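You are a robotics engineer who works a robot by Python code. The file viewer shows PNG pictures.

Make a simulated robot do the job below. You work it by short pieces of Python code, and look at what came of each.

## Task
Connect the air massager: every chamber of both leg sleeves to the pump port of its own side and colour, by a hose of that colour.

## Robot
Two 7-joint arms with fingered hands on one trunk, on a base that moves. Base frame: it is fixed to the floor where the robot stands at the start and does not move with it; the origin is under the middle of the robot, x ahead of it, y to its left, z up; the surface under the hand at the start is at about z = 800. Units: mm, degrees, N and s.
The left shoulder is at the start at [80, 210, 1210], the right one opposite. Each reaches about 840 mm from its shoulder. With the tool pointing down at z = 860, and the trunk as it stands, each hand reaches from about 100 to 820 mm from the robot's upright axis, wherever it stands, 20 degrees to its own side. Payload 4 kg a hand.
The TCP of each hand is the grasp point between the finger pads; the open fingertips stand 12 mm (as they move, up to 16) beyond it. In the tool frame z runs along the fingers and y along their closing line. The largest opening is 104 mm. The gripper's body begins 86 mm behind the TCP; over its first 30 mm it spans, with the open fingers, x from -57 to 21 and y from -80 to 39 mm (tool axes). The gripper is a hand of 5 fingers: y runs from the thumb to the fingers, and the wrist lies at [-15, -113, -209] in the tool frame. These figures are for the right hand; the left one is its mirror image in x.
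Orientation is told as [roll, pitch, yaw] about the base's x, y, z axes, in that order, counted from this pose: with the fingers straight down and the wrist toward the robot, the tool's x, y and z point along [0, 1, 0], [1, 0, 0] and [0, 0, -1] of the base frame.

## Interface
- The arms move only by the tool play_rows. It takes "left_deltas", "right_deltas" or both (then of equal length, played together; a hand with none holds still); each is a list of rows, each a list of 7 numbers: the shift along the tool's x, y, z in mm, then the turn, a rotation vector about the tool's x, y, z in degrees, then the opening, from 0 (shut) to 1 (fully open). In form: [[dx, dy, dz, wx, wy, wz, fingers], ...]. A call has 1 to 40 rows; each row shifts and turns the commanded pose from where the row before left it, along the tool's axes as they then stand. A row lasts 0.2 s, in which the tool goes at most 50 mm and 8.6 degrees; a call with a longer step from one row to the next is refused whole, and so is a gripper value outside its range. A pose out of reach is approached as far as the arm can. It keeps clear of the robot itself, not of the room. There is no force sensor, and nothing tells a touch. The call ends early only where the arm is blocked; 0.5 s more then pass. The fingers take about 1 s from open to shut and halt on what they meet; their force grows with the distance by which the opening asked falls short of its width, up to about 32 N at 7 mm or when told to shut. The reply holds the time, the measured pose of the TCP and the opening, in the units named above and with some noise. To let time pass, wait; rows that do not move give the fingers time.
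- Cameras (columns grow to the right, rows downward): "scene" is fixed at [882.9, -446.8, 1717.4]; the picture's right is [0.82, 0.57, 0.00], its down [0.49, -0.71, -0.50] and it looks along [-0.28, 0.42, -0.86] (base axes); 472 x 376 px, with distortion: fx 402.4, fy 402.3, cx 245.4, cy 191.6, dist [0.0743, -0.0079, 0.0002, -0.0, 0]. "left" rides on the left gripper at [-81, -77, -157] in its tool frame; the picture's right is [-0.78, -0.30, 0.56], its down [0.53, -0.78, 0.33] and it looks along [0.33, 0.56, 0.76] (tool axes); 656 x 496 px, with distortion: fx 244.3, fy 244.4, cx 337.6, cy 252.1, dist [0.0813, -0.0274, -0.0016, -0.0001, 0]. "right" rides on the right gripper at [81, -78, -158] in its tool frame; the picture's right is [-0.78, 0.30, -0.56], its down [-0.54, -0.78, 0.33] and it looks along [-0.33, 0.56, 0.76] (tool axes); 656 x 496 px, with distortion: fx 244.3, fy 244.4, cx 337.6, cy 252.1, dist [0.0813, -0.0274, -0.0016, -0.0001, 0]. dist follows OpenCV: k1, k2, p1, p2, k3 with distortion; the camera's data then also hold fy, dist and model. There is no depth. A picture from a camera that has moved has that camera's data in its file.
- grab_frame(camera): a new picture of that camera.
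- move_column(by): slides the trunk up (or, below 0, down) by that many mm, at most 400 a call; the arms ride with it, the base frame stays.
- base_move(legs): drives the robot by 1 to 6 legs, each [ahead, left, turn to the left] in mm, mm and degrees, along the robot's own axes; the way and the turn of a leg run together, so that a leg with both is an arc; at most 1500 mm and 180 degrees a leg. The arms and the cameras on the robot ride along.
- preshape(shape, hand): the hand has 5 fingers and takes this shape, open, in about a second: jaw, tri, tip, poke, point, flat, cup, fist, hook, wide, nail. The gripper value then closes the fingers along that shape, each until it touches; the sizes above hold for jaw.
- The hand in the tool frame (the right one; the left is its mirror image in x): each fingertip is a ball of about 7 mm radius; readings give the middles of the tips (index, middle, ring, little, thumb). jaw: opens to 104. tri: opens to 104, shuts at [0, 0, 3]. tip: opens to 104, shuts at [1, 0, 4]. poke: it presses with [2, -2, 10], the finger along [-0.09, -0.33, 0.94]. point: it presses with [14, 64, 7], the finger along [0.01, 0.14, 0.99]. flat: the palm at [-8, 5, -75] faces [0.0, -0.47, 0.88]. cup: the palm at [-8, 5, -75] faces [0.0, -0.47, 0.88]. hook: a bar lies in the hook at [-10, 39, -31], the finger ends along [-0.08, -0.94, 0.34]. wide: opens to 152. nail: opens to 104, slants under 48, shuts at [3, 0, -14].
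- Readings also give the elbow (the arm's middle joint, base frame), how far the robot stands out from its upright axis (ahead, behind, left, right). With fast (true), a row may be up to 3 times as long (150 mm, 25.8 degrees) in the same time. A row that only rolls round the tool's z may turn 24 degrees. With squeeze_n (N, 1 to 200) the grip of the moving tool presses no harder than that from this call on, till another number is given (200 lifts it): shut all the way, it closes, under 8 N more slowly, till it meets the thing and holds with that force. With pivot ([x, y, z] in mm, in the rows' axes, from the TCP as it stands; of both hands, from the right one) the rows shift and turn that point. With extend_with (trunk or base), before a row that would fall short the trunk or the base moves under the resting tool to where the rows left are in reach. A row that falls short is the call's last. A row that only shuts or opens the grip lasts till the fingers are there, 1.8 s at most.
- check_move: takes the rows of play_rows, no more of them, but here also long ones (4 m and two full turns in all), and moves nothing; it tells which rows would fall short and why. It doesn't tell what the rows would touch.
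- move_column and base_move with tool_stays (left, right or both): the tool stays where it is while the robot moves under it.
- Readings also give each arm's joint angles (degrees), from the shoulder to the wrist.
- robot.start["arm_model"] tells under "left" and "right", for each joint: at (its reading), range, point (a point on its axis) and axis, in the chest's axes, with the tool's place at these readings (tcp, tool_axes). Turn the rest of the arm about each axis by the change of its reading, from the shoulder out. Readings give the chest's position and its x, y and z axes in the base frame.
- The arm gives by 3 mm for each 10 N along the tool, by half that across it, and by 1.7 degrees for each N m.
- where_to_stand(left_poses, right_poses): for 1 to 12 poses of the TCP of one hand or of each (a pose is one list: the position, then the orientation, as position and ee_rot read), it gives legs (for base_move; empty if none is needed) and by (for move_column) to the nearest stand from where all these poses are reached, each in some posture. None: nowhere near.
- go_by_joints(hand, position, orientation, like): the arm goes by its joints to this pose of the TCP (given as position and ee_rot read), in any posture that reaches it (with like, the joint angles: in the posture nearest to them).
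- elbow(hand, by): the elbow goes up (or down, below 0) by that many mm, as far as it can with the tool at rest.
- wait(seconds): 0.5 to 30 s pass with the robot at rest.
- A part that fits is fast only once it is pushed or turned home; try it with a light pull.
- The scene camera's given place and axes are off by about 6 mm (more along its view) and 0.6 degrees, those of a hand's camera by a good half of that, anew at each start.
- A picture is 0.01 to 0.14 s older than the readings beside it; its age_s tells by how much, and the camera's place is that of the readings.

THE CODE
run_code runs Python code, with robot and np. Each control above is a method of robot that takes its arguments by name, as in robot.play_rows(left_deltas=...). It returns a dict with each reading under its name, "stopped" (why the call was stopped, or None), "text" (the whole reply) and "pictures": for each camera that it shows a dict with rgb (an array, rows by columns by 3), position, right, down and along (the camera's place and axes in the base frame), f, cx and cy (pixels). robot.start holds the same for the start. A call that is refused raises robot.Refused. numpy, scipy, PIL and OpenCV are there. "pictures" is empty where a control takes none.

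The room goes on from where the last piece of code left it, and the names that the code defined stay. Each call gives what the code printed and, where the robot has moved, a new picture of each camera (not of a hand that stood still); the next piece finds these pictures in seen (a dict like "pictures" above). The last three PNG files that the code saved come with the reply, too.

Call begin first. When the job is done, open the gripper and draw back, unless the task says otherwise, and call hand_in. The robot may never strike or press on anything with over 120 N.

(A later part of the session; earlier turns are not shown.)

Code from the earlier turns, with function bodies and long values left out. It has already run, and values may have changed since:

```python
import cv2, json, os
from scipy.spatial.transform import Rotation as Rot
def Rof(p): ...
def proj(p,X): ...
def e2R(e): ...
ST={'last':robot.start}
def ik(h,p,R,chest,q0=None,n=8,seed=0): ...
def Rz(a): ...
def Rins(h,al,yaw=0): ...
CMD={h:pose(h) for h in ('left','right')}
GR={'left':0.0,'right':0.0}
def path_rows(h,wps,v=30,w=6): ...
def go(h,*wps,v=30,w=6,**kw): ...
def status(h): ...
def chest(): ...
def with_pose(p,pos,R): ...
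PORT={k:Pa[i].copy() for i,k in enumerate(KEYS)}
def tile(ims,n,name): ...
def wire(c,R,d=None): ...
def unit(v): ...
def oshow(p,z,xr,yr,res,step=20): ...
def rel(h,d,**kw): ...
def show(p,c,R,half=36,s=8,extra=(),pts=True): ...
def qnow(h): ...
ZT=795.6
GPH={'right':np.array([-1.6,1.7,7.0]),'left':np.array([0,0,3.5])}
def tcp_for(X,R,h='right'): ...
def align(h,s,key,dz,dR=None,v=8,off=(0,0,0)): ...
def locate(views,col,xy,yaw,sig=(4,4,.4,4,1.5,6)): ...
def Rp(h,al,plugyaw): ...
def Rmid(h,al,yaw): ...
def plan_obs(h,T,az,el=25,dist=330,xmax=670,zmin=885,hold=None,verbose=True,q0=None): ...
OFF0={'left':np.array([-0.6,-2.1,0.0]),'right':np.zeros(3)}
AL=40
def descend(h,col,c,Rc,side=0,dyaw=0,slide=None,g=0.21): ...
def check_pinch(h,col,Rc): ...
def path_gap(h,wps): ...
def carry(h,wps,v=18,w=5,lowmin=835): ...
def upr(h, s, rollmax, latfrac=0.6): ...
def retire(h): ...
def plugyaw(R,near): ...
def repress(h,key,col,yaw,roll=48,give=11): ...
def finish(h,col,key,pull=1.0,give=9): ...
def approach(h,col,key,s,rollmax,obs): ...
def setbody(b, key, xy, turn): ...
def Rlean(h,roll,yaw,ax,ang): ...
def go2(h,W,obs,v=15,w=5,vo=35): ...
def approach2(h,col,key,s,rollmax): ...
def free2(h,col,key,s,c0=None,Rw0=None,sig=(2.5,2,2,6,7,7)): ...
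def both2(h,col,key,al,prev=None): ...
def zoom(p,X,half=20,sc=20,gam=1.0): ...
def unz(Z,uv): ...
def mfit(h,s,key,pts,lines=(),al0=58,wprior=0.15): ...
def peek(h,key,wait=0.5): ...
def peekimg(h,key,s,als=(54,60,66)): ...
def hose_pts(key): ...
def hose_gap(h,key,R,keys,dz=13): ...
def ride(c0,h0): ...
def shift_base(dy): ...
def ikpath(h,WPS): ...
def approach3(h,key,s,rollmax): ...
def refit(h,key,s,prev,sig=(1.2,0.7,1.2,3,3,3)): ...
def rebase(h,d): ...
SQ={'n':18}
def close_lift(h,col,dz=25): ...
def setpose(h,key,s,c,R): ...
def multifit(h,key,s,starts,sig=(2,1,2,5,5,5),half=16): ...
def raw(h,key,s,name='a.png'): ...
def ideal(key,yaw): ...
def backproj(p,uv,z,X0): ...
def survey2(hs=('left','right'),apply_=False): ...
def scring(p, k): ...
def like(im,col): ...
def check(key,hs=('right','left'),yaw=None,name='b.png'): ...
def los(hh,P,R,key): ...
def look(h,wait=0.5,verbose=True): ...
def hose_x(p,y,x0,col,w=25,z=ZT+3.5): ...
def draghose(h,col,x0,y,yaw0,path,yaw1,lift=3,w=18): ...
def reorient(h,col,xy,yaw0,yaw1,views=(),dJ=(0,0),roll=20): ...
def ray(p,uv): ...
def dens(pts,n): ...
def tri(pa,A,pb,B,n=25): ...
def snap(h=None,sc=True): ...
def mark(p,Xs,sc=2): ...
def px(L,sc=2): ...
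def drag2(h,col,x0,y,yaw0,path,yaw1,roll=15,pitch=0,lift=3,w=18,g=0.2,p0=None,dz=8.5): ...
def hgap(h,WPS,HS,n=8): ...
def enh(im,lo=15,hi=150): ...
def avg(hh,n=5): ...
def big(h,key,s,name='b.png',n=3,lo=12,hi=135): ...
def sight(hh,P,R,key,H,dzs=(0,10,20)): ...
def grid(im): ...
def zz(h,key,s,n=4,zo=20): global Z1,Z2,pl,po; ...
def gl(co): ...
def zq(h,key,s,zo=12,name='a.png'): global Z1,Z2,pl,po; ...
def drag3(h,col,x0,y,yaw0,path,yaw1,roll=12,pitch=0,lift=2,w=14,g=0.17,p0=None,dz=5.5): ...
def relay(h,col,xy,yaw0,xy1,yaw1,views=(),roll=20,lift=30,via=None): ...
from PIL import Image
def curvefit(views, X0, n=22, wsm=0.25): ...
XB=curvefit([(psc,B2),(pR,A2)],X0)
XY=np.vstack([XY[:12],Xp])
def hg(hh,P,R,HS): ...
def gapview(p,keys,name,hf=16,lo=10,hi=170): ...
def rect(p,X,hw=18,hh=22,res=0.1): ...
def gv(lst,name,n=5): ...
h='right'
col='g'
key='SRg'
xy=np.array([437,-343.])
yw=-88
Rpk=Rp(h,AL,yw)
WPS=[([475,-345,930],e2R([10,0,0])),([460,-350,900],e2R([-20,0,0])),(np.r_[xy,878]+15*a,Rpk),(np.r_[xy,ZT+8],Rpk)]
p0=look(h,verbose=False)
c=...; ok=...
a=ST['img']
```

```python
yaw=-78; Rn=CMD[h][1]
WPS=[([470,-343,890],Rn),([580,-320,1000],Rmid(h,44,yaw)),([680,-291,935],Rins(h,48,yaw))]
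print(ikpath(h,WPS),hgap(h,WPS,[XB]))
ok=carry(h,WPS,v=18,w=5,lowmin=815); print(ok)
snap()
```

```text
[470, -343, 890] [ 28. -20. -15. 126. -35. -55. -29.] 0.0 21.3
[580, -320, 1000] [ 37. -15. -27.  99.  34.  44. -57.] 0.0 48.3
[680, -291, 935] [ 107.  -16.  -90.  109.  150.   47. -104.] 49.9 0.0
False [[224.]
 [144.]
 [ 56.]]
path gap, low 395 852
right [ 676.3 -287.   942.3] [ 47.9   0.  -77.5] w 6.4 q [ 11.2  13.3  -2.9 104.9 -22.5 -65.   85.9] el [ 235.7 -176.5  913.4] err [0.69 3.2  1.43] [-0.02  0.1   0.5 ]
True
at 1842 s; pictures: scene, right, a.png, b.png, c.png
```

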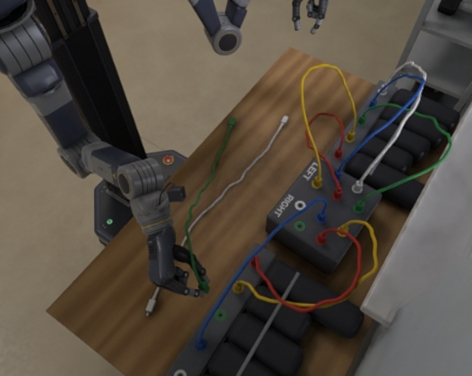

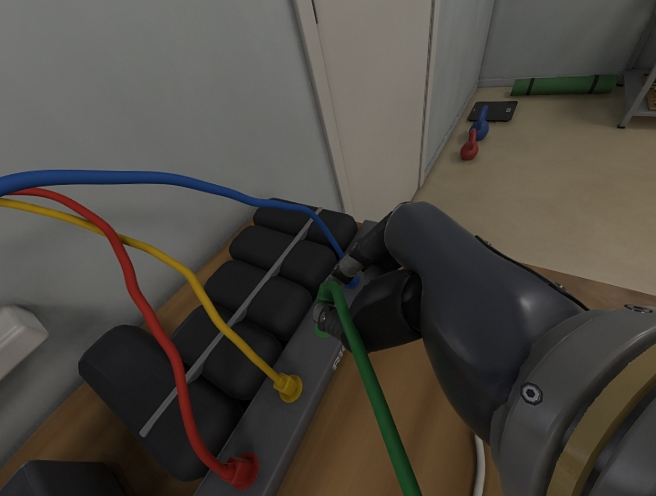

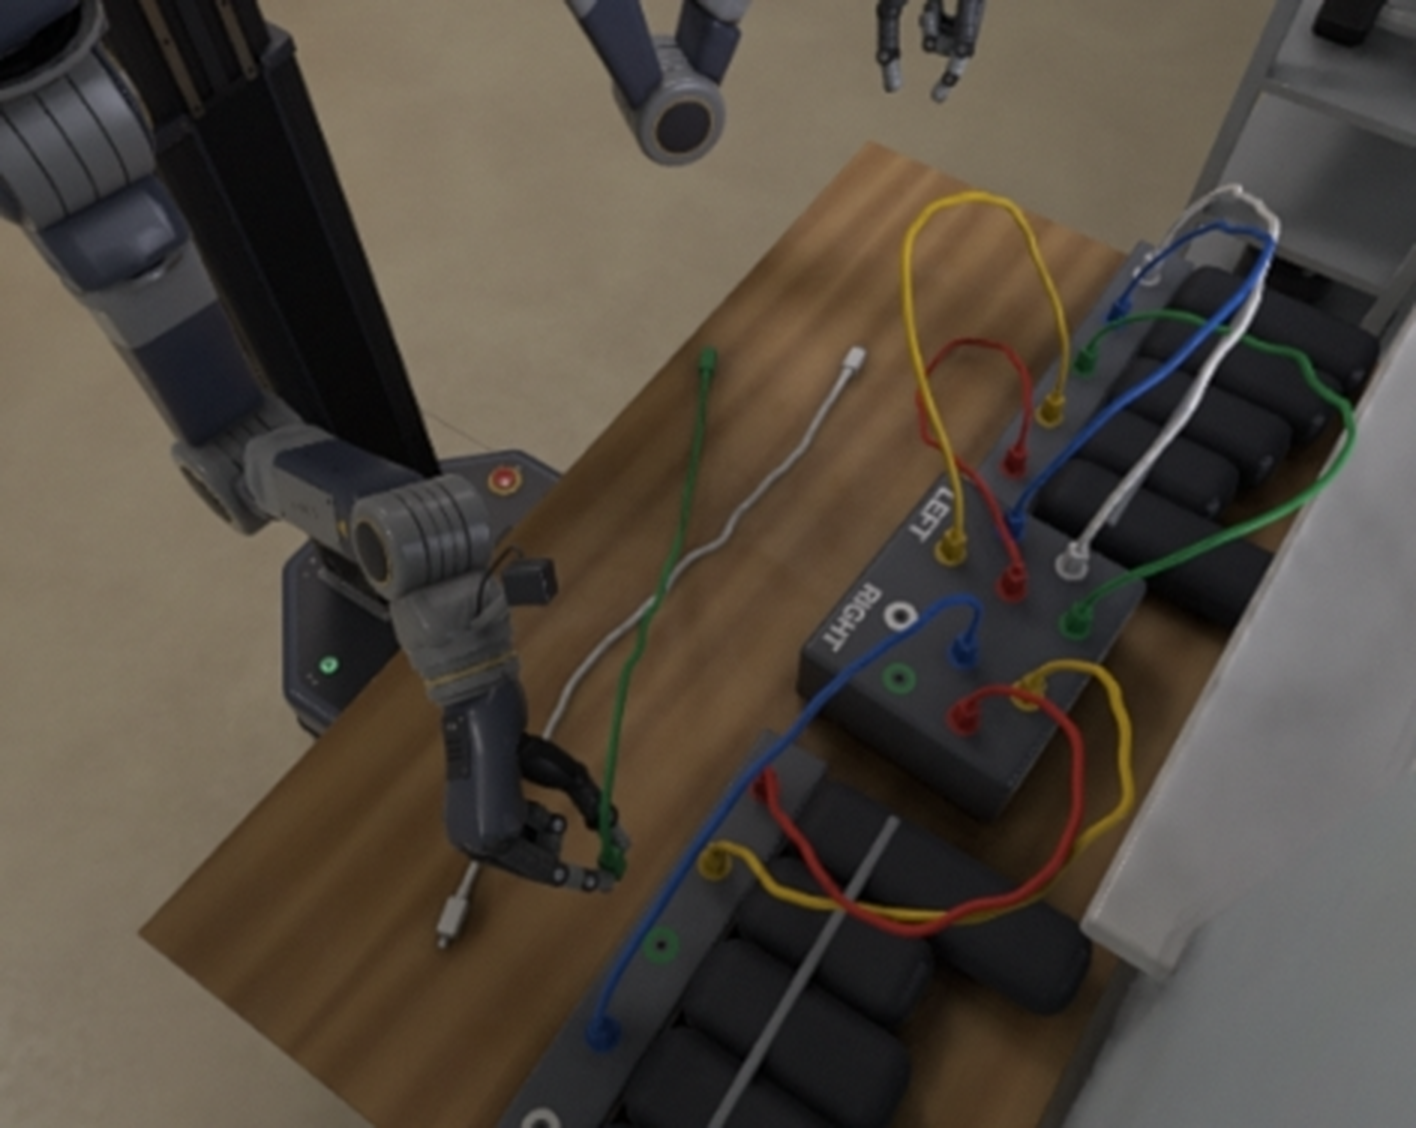

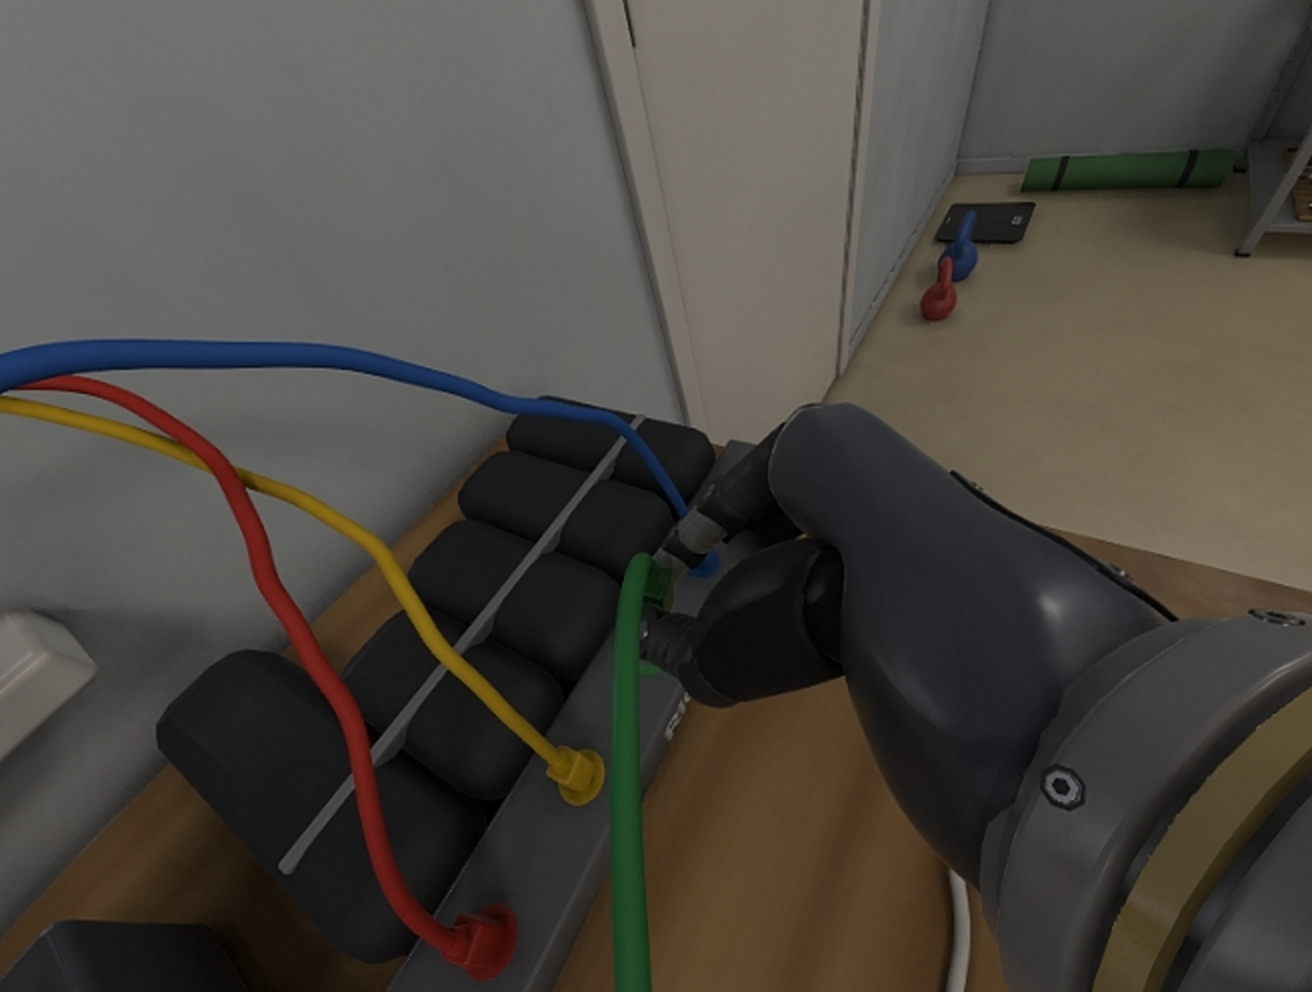

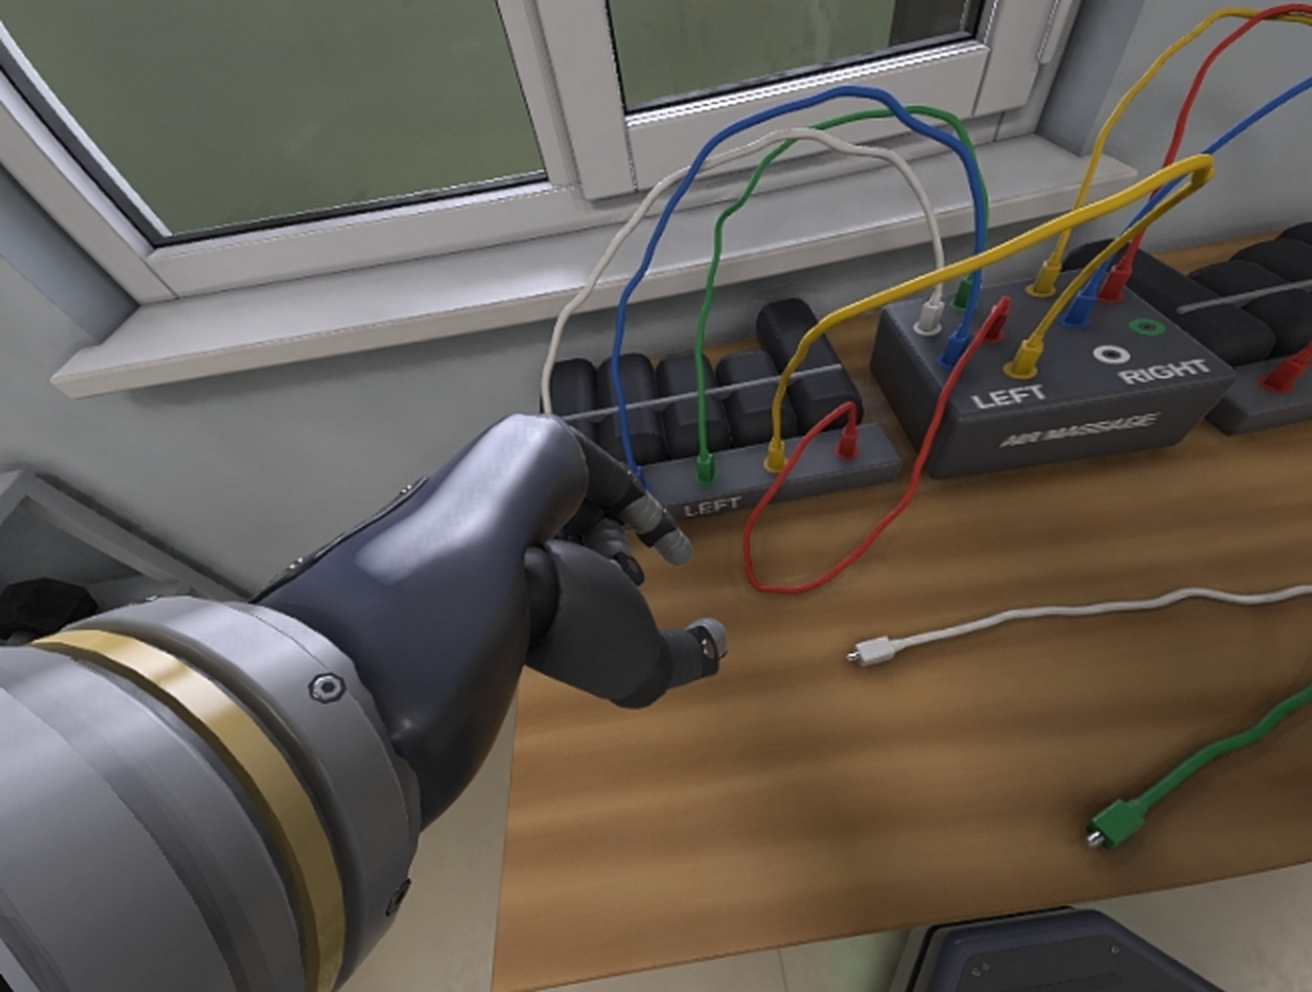

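```python
Rh=Rins(h,44,yaw); Ph=tcp_for(PORT[key]+[-3,0,44],Rh,h)
XH=np.array([[716,-291,895],[695,-250,915],[660,-185,915],[620,-120,895],[570,-40,855],[500,70,810]])
for az,zm in ((122,935),(132,935),(142,935)):
    Po,Ro=plan_obs('left',PORT[key]+[0,0,15],az,20,330,670,zm,hold=(Ph,Rh),q0=[23,5,-8,107,46,-60,10]); print(hg('left',Po,Ro,[XH,XY,XB]),sight('left',Po,Ro,key,XH))
    Po,Ro=plan_obs('left',PORT[key]+[0,0,15],az,20,330,670,zm,hold=(Ph,Rh),q0=[18,34,-53,85,77,-49,-105]); print(hg('left',Po,Ro,[XH,XY,XB]),sight('left',Po,Ro,key,XH))
```

```text
obs left [ 654.  -86. 1069.] [  93.  -14. -105.] q [ 17.  31. -66.  93.  -6.  -5. -47.] cost 4.7 dist 382 az 124 el 19 gap 59 low 935
[100, 116, 103] [12.6, 12.4, 12.3]
obs left [ 655. -132.  994.] [  54.  -44. -113.] q [  -0.   33.  -36.   71.  107.  -37. -119.] cost 2.4 dist 379 az 124 el 18 gap 59 low 935
[70, 48, 100] [12.0, 11.8, 11.7]
obs left [ 658. -126. 1012.] [ 53. -59. -92.] q [  5.  27. -54.  79.   9.  11. -12.] cost 2.4 dist 357 az 135 el 19 gap 60 low 935
[86, 122, 105] [45.5, 43.9, 41.9]
obs left [ 658. -129. 1004.] [ 48. -56. -92.] q [  -8.   23.  -29.   78.  112.  -17. -123.] cost 1.7 dist 365 az 133 el 20 gap 59 low 940
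[78, 108, 101] [39.4, 38.1, 36.5]
obs left [ 654. -114.  959.] [ 25. -53. -62.] q [ -9.  19. -33.  82.  15.  -5. -20.] cost 2.7 dist 366 az 137 el 19 gap 59 low 935
[44, 138, 112] [53.3, 51.0, 46.4]
obs left [ 657. -108. 1002.] [ 50. -56. -80.] q [  2.  22. -50.  84.  80.   8. -90.] cost 2.1 dist 361 az 137 el 19 gap 59 low 935
[85, 137, 111] [52.6, 50.4, 46.4]
at 1842 s; pictures: none, as the robot has not moved
```

```python
Po,Ro=plan_obs('left',PORT[key]+[0,0,15],133,19,330,670,935,hold=(Ph,Rh),q0=[5,27,-54,79,9,11,-12])
Ra_=e2R([-15,-20,-10]); rv=Rot.from_matrix(Ra_.T@Ro).as_rotvec(); Rm_=Ra_@Rot.from_rotvec(0.5*rv).as_matrix()
g_=GPH['left']
WPS=[([500,200,1000],Ra_),([540,30,1000],Rm_),(Po+Ro@g_+[-50,50,0],Ro),(Po+Ro@g_,Ro)]
print(ikpath('left',WPS),hgap('left',WPS,[XH+[0,0,50],XY,XB]))
WL=[(tcp_for(X,R,'left'),R) for X,R in WPS]; print(path_gap('left',WL))
rows,end=path_rows('left',WL,35,7); print(len(rows),robot.check_move(left_deltas=rows[:40])['text'][:200])
```

```text
obs left [ 658. -126. 1013.] [ 54. -59. -93.] q [  6.  28. -55.  79.   9.  11. -11.] cost 0.8 dist 357 az 134 el 19 gap 60 low 935
[500, 200, 1000] [-10.  -0.  28. 139.  34. -89.  -9.] 0.0 7.7
[540, 30, 1000] [-22. -12.  -4. 126.  15. -30. -16.] 0.0 21.4
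[ 612.23  -78.54 1012.11] [ -50.    7.   24.   93.  103.  -25. -126.] 0.0 46.5
[ 662.23 -128.54 1012.11] [ -58.   23.   37.   78.   96.  -30. -130.] 0.0 42.5
True [[178.  89. 339.]
 [ 98.  79. 237.]
 [ 57.  99. 156.]
 [ 44. 121. 105.]]
(83, 935)
19 every row is in reach
left fingertips at the last pose, as now bent (base frame): [[660.0, -138.0, 1025.0], [625.0, -92.0, 1024.0], [630.0, -75.0, 1031.0], [632.0, -64.0, 1037.0], [661.0, -116.0, 991.
at 1845 s; pictures: scene
```

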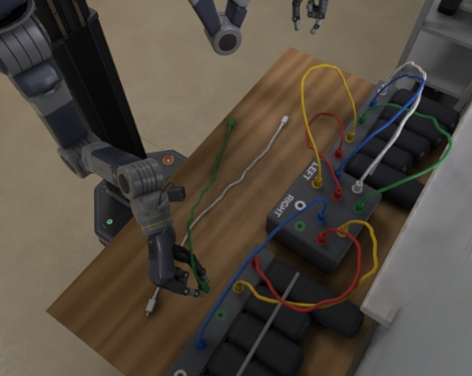

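```python
ok=go2(h,[(Ph,Rh)],WL); print(ok); status('left'); status(h)
s=peek(h,key); s=multifit(h,key,s,[(42,0),(52,0),(34,0)],sig=(1.5,.8,1.5,4,4,4)); big(h,key,s,lo=6,hi=100)
```

```text
True
left [ 660.6 -126.  1007.7] [ 54.3 -58.8 -93.3] w 25.4 q [ -19.7   20.1  -15.8   78.2  125.3  -17.6 -142.7] el [264.7 229.3 921.9] err [ 2.41  0.08 -5.07] [ 0.46 -0.26 -0.28]
right [ 711.1 -287.   877.8] [ 44.4   0.1 -77.3] w 7.3 q [  9.8  16.2  -3.2  89.7 -26.6 -57.3  91.3] el [ 248.5 -179.   917.9] err [-0.92  3.42  2.36] [ 0.18 -0.37  0.7 ]
pinch-port [-2.6   3.48 45.3 ] give [-0.04  3.82  1.84] index [1.0, 10.3, 4.0] thumb [-0.9, -12.7, 3.2] e [ 44.55   0.07 -77.33]
free fit: centre [-0.87  5.24 43.06] axis [ 0.24  0.1  -0.97] tip [ 4.52  7.43 21.12] in hand [-1.69  0.36 10.05] [29.9  -2.33] (0.31, 3.0)
free fit: centre [-6.12  2.48 46.26] axis [-0.11 -0.06 -0.99] tip [-8.62  1.21 23.74] in hand [-3.53  1.9   3.75] [51.43  1.8 ] (0.26, 0.9)
free fit: centre [-0.71  5.1  42.99] axis [ 0.25  0.1  -0.96] tip [ 5.06  7.26 21.14] in hand [-1.65  0.53 10.19] [28.96 -2.07] (0.35, 0.0)
best tip [ 5.06  7.26 21.14] al 28.959405642927685 [0.379, 0.377, 0.286]
at 1861 s; pictures: scene, right, left, a.png, b.png
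```

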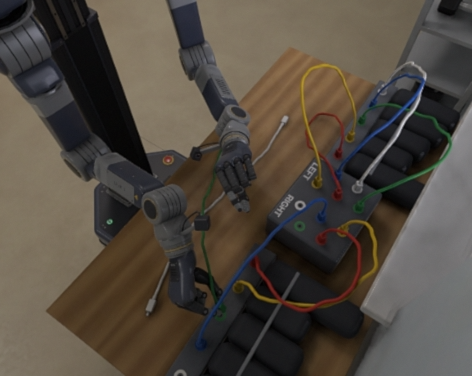

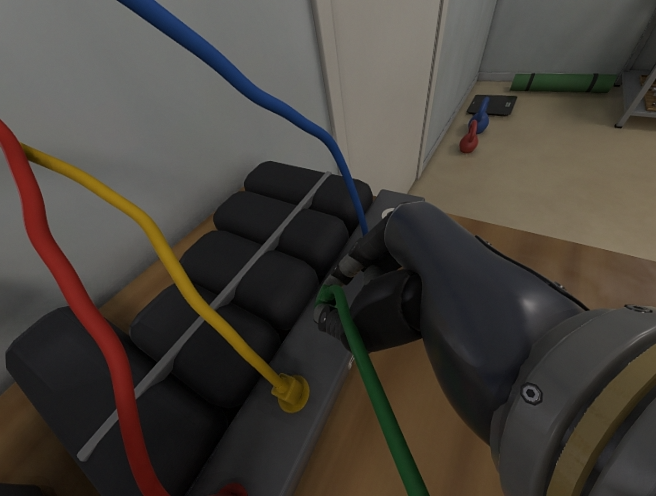

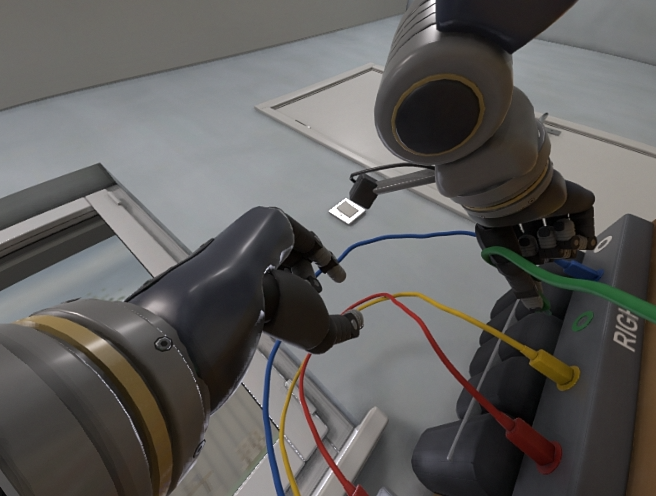

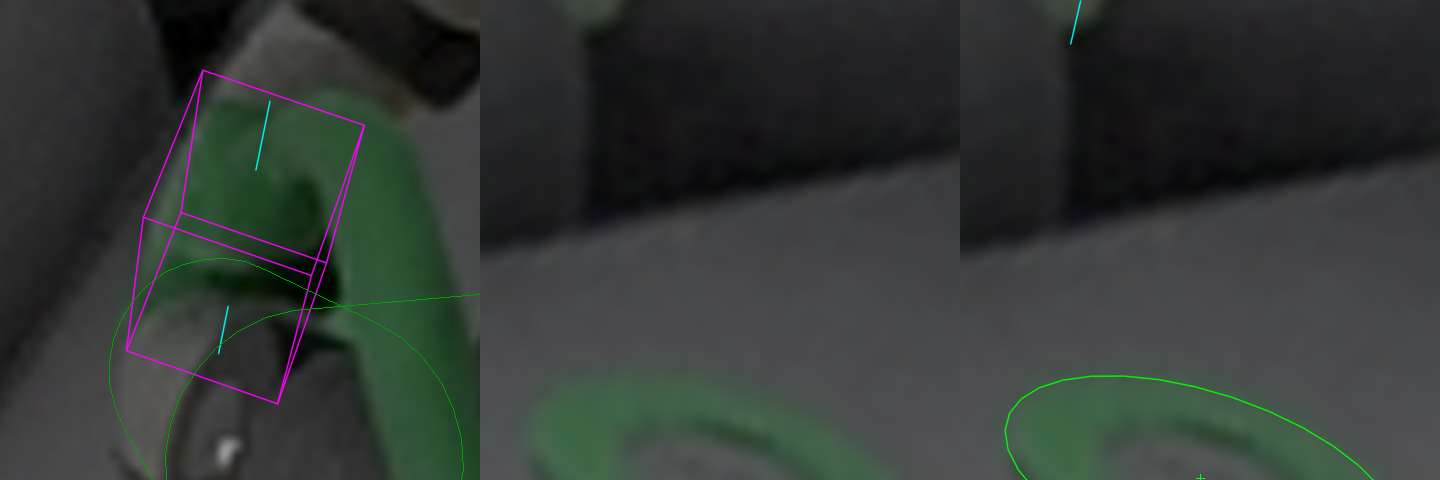

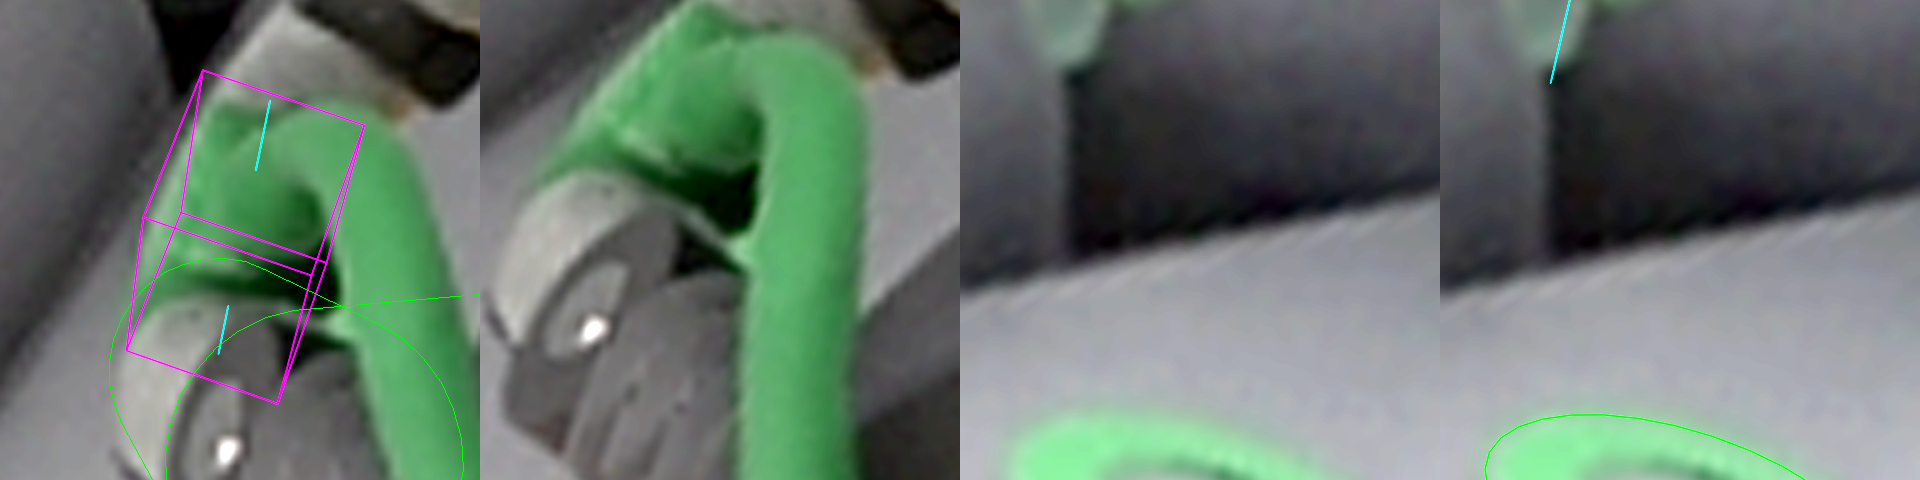

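```python
def rv_(h,key,s,name='a.png',zo=14):
    po=s['po']; X=PORT[key]+[0,0,zo]; im,el=rect(po,X,22,26,0.07); im=np.ascontiguousarray(im)
    v=unit(X-po['position']); r=unit(np.cross(v,[0,0,1])); u=np.cross(r,v)
    def px(Q):
        d=Q-po['position']; Q=po['position']+d*((X-po['position'])@v)/(d@v); return (int(round(((Q-X)@r+22)/0.07)),int(round((26-(Q-X)@u)/0.07)))
    im2=im.copy()
    for dz,c_ in ((0,(255,0,0)),(10,(255,255,0)),(25,(0,255,255)),(35,(255,0,255))): cv2.drawMarker(im,px(PORT[key]+[0,0,dz]),c_,cv2.MARKER_CROSS,14,1)
    if 'Rw' in s:
        for c_,(A,B) in wire(s['cw'],s['Rw']): cv2.line(im2,px(A),px(B),c_,1)
    i1,Z=zoom(s['p'],s['P']+s['Rt']@GPH[h],19,19); i1=np.ascontiguousarray(i1[:im.shape[0]])
    for dz,c_ in ((0,(255,0,0)),(25,(0,255,255)),(35,(255,0,255))):
        uu=(proj(s['p'],PORT[key]+[0,0,dz])-Z[:2]+0.5)*Z[2]; cv2.drawMarker(i1,tuple(np.round(uu).astype(int).ravel()),c_,cv2.MARKER_CROSS,14,1)
    i1=np.pad(i1,((0,im.shape[0]-i1.shape[0]),(0,0),(0,0)))
    Image.fromarray(np.hstack([i1,im,im2])).save(name); print('obs right dir',r.round(2),'el',round(el),'(14.3 px/mm)')
align(h,s,key,6,upr(h,s,55)); s0=s; s=peek(h,key); s=refit(h,key,s,s0); rv_(h,key,s)
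```

```text
pinch-port [-0.1  -2.23 31.37] give [0.98 3.41 1.67] index [1.0, 10.3, 4.0] thumb [-0.9, -12.7, 3.2] e [ 28.91  -1.46 -76.97]
free fit: centre [ 1.31 -0.12 27.46] axis [ 0.05 -0.03 -1.  ] tip [ 2.39 -0.71  4.79] in hand [-1.85 -0.14 11.28] [26.56  0.6 ] (0.39, 0.0)
obs right dir [-0.72 -0.69  0.  ] el 18 (14.3 px/mm)
at 1868 s; pictures: scene, right, a.png
```

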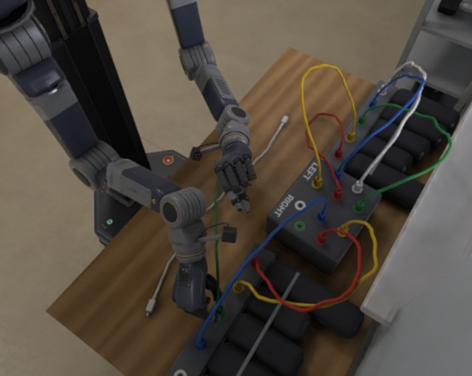

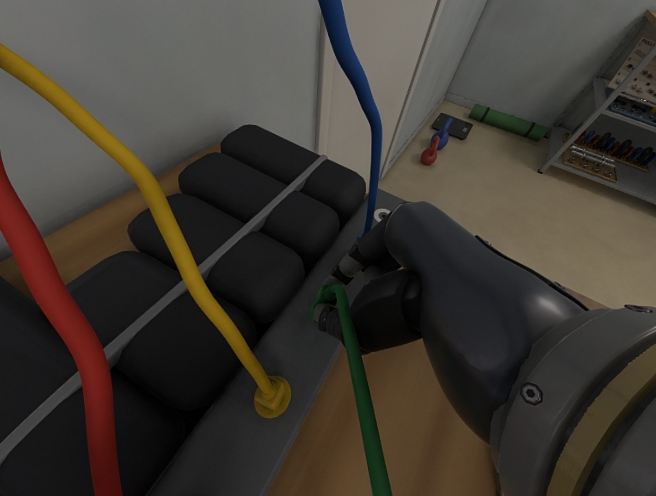

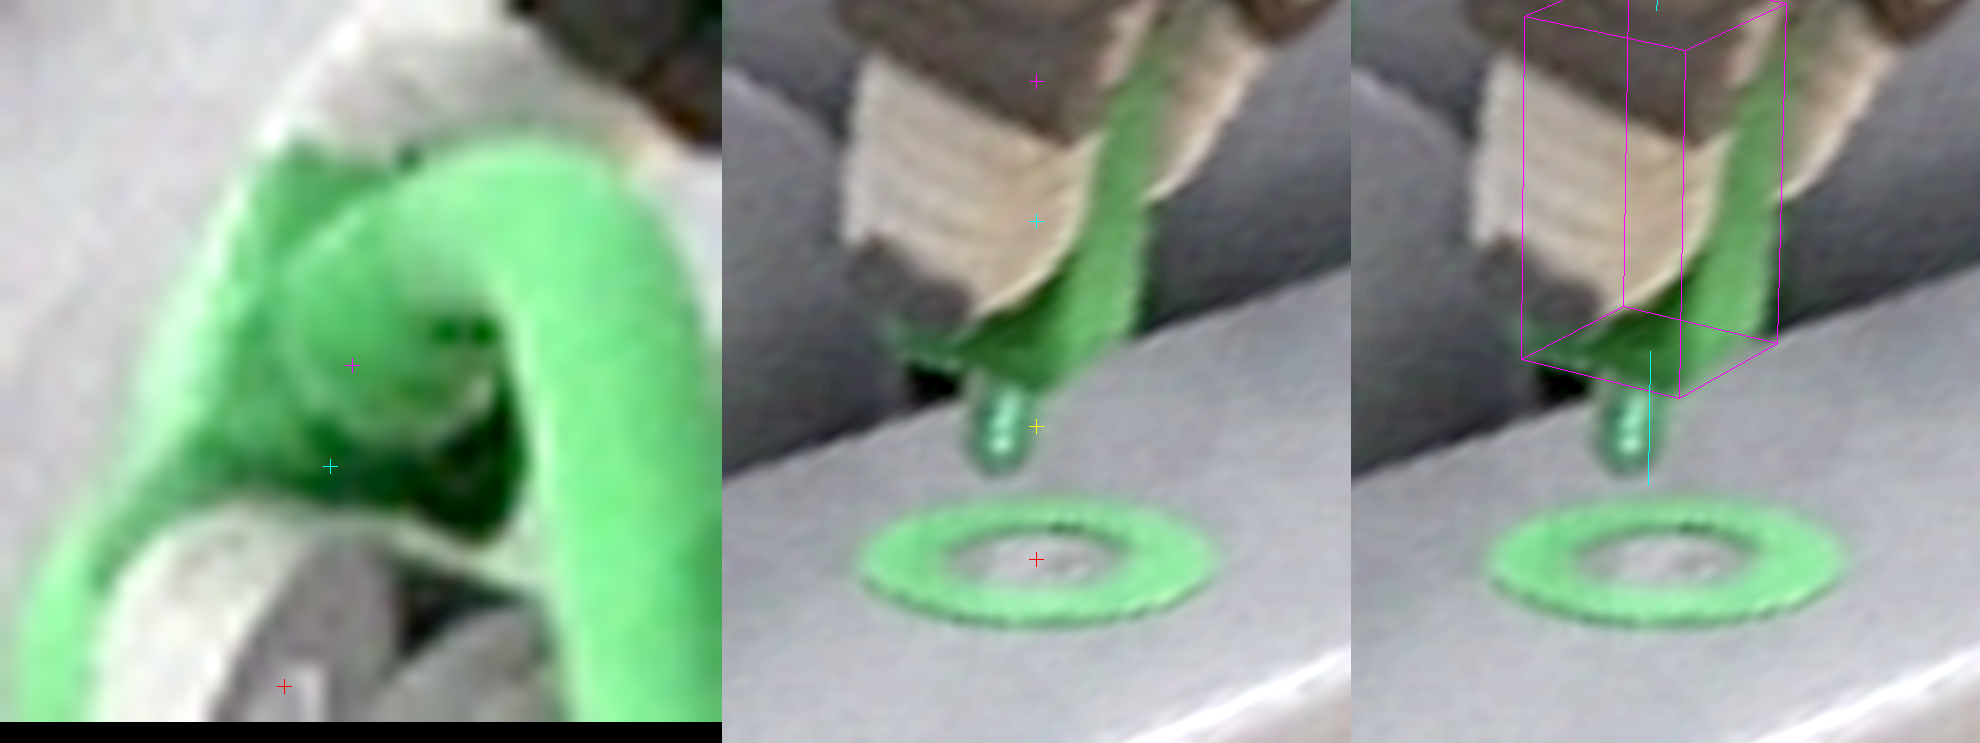

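```python
def rpt(s,key,uv,zo=14,x0=722):
    po=s['po']; X=PORT[key]+[0,0,zo]; v=unit(X-po['position']); r=unit(np.cross(v,[0,0,1])); u=np.cross(r,v)
    return proj(po,X+((uv[0]-x0)*0.07-22)*r+(26-uv[1]*0.07)*u).ravel()
def mf(h,key,s,obs=(),own=(),olines=(),al0=40,zo=14):
    Z=zoom(s['p'],s['P']+s['Rt']@GPH[h],19,19)[1]; I=(0,0,1)
    pts=[(s['po'],I,L,rpt(s,key,uv,zo)) for L,uv in obs]+[(s['p'],Z,L,uv) for L,uv in own]
    ln=[(s['po'],I,L1,L2,rpt(s,key,uv,zo)) for L1,L2,uv in olines]
    return mfit(h,s,key,pts,ln,al0=al0)
s=mf(h,key,s,obs=[((22.5,0,0),(998,470)),((12.5,-6,6),(1038,392)),((12.5,6,6),(1132,335)),((12.5,-6,-6),(888,350))],own=[((-12.5,6,-6),(292,140)),((-12.5,0,0),(392,335))],olines=[((12.5,6,6),(-12.5,6,6),(1146,210))],al0=25)
rv_(h,key,s)
```

```text
manual fit: centre [ 0.62  0.05 27.94] axis [ 0.15 -0.02 -0.99] tip [ 4.13 -0.51  5.52] in hand [-2.17 -0.45 10.55] [20.57  1.93] res [-0.1 -0.3  0.8 -0.3  0.3  0.7 -0.3 -1.3  0.4  0.1 -0.5 -0.3  0.5]
obs right dir [-0.72 -0.69  0.  ] el 18 (14.3 px/mm)
at 1868 s; pictures: a.png
```

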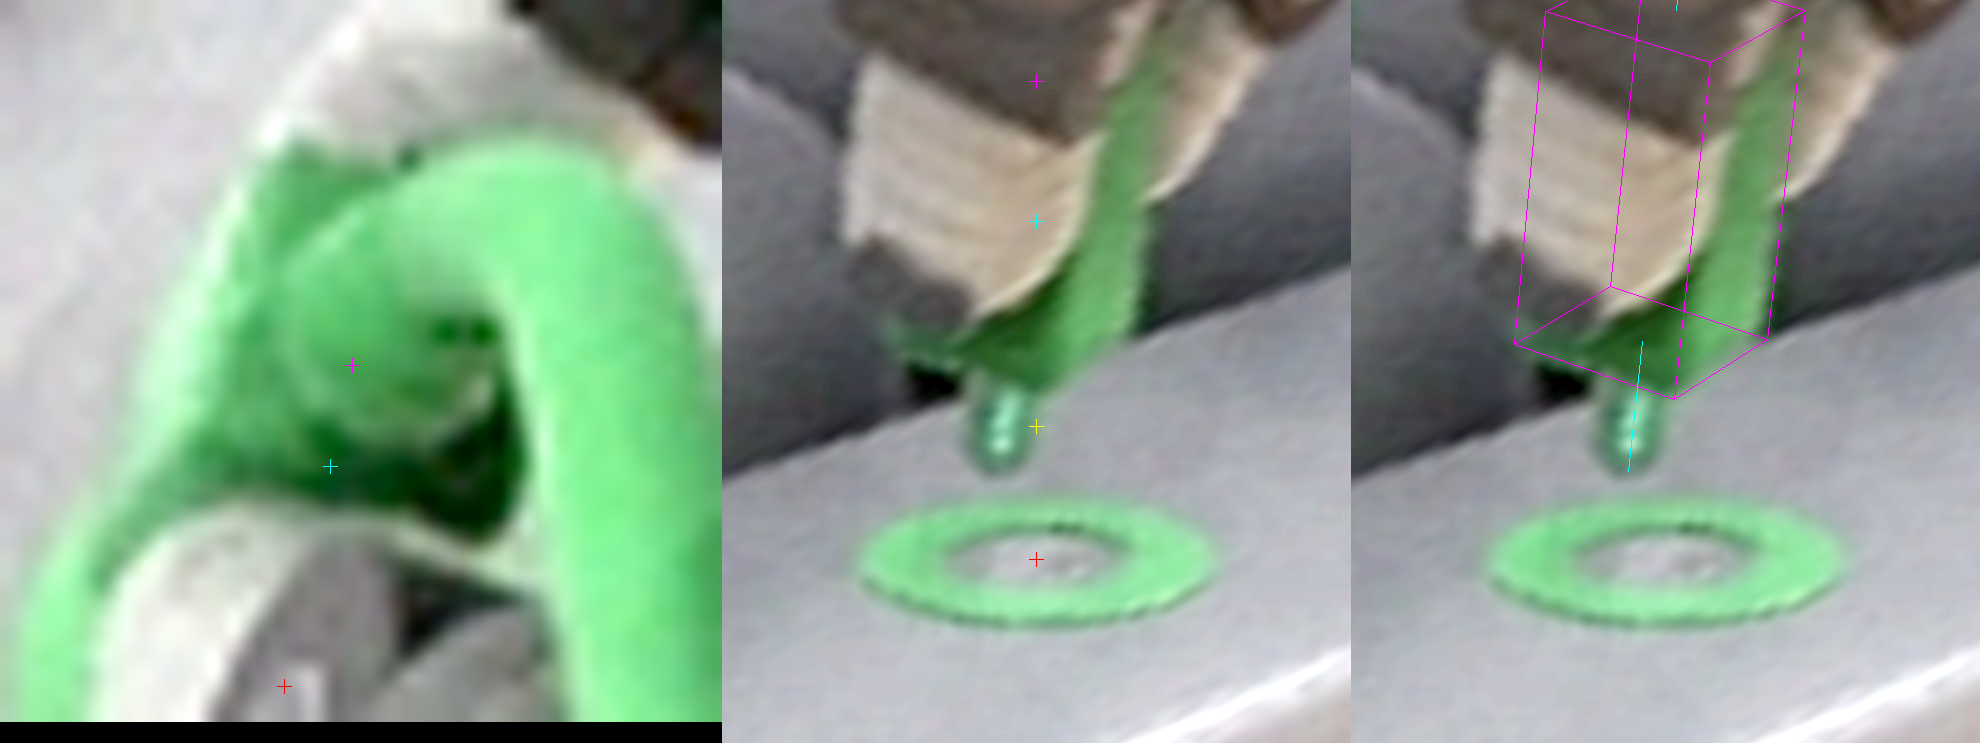

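```python
OFF0[h]=s['P']-CMD[h][0]
P_=CMD[h][0].copy()
go(h,(P_+[-4.6,0.4,-4.0],),(P_+[-4.6,0.4,-8.0],),v=4)
s=peek(h,key); rv_(h,key,s)
```

```text
pinch-port [-5.07 -1.82 24.04] give [-0.36  0.02  0.67] index [1.0, 10.3, 4.0] thumb [0.0, -13.4, 3.2] e [ 28.75  -1.5  -76.96]
obs right dir [-0.72 -0.69  0.  ] el 19 (14.3 px/mm)
at 1873 s; pictures: scene, right, a.png
```

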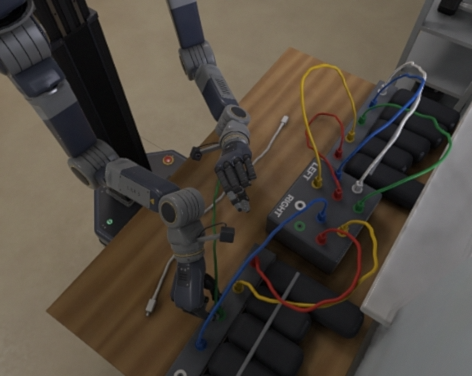

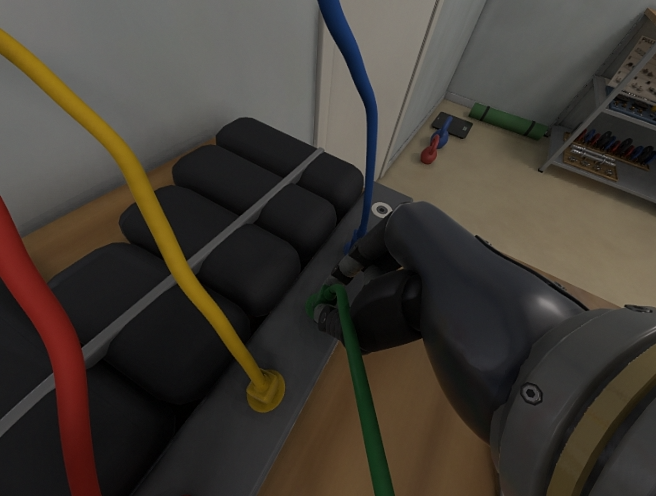

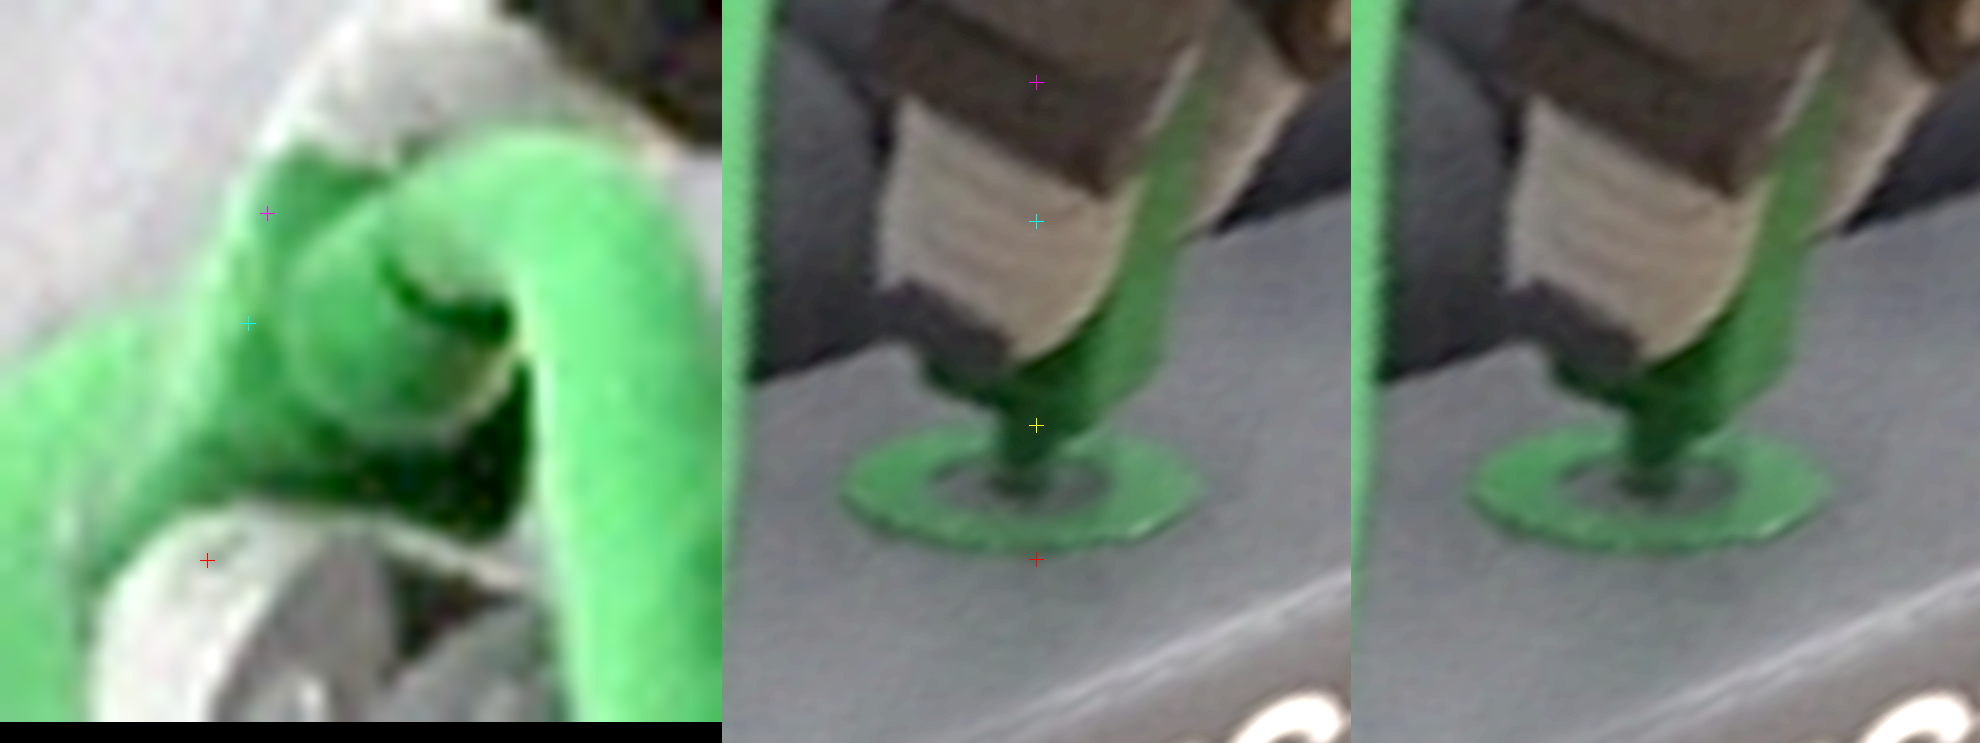

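```python
OBSP={}
def keepobs(s): OBSP['p']=(s['po']['position'].copy(),Rof(s['po']).copy())
def peek2(h,key,wait=0.3):
    s=peek(h,key,wait)
    s['po']=with_pose(s['po'],*OBSP['p']); return s
keepobs(s0)
rel(h,[4.4,0.9,-2],v=3)
s=peek2(h,key); rv_(h,key,s)
```

```text
Traceback (most recent call last):
  File "code328", line 8, in <module>
    s=peek2(h,key); rv_(h,key,s)
  File "code328", line 4, in peek2
    s=peek(h,key,wait)
  File "code130", line 5, in peek
    p=look(h,wait=wait,verbose=False); P,Rt=true_pose(h,p); po=look(other(h),wait=0,verbose=False); s=dict(p=p,po=po,P=P,Rt=Rt); X=P+Rt@GPH[h]
  File "code179", line 3, in look
    if wait: upd(robot.wait(seconds=wait))
                 ~~~~~~~~~~^^^^^^^^^^^^^^
Refused: 0.3 is not a number from 0.5 to 30
at 1874 s; pictures: scene, right
```

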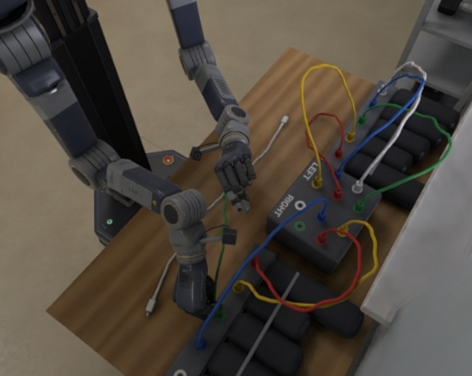

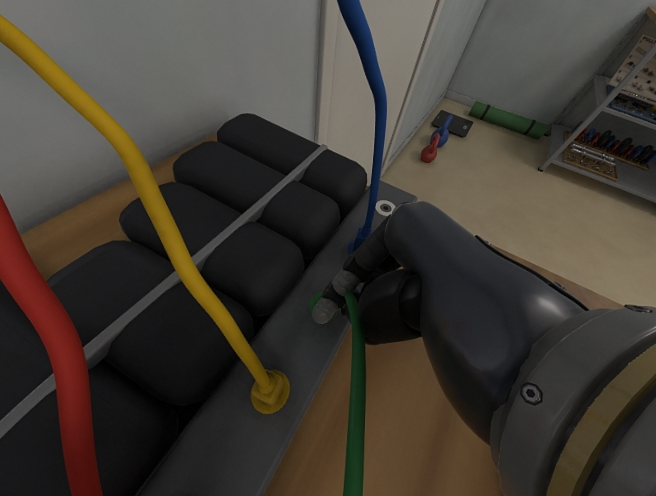

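```python
def peek2(h,key,wait=0.5):
    s=peek(h,key,wait)
    s['po']=with_pose(s['po'],*OBSP['p']); return s
s=peek2(h,key,0); rv_(h,key,s); status(h)
im,el=rect(s['po'],PORT[key]+[-20,0,30],80,60,0.15); Image.fromarray(np.hstack([im,cv2.resize(zoom(s['p'],s['P'],80,5)[0],(800,800))])).save('b.png')
```

```text
pinch-port [-1.57 -1.05 20.41] give [-1.21 -0.13 -0.94] index [2.2, 3.7, 3.4] thumb [-7.0, -9.9, 1.6] e [ 28.41  -1.24 -77.01]
obs right dir [-0.72 -0.69  0.  ] el 18 (14.3 px/mm)
right [ 716.3 -291.1  853.8] [ 28.6  -1.6 -77.2] w 5.1 q [ 10.1  24.9  -7.2  80.9 -28.5 -70.6  85.1] el [ 293.  -188.4  931. ] err [1.31 2.75 1.38] [-0.19 -0.21  0.62]
at 1875 s; pictures: a.png, b.png
```

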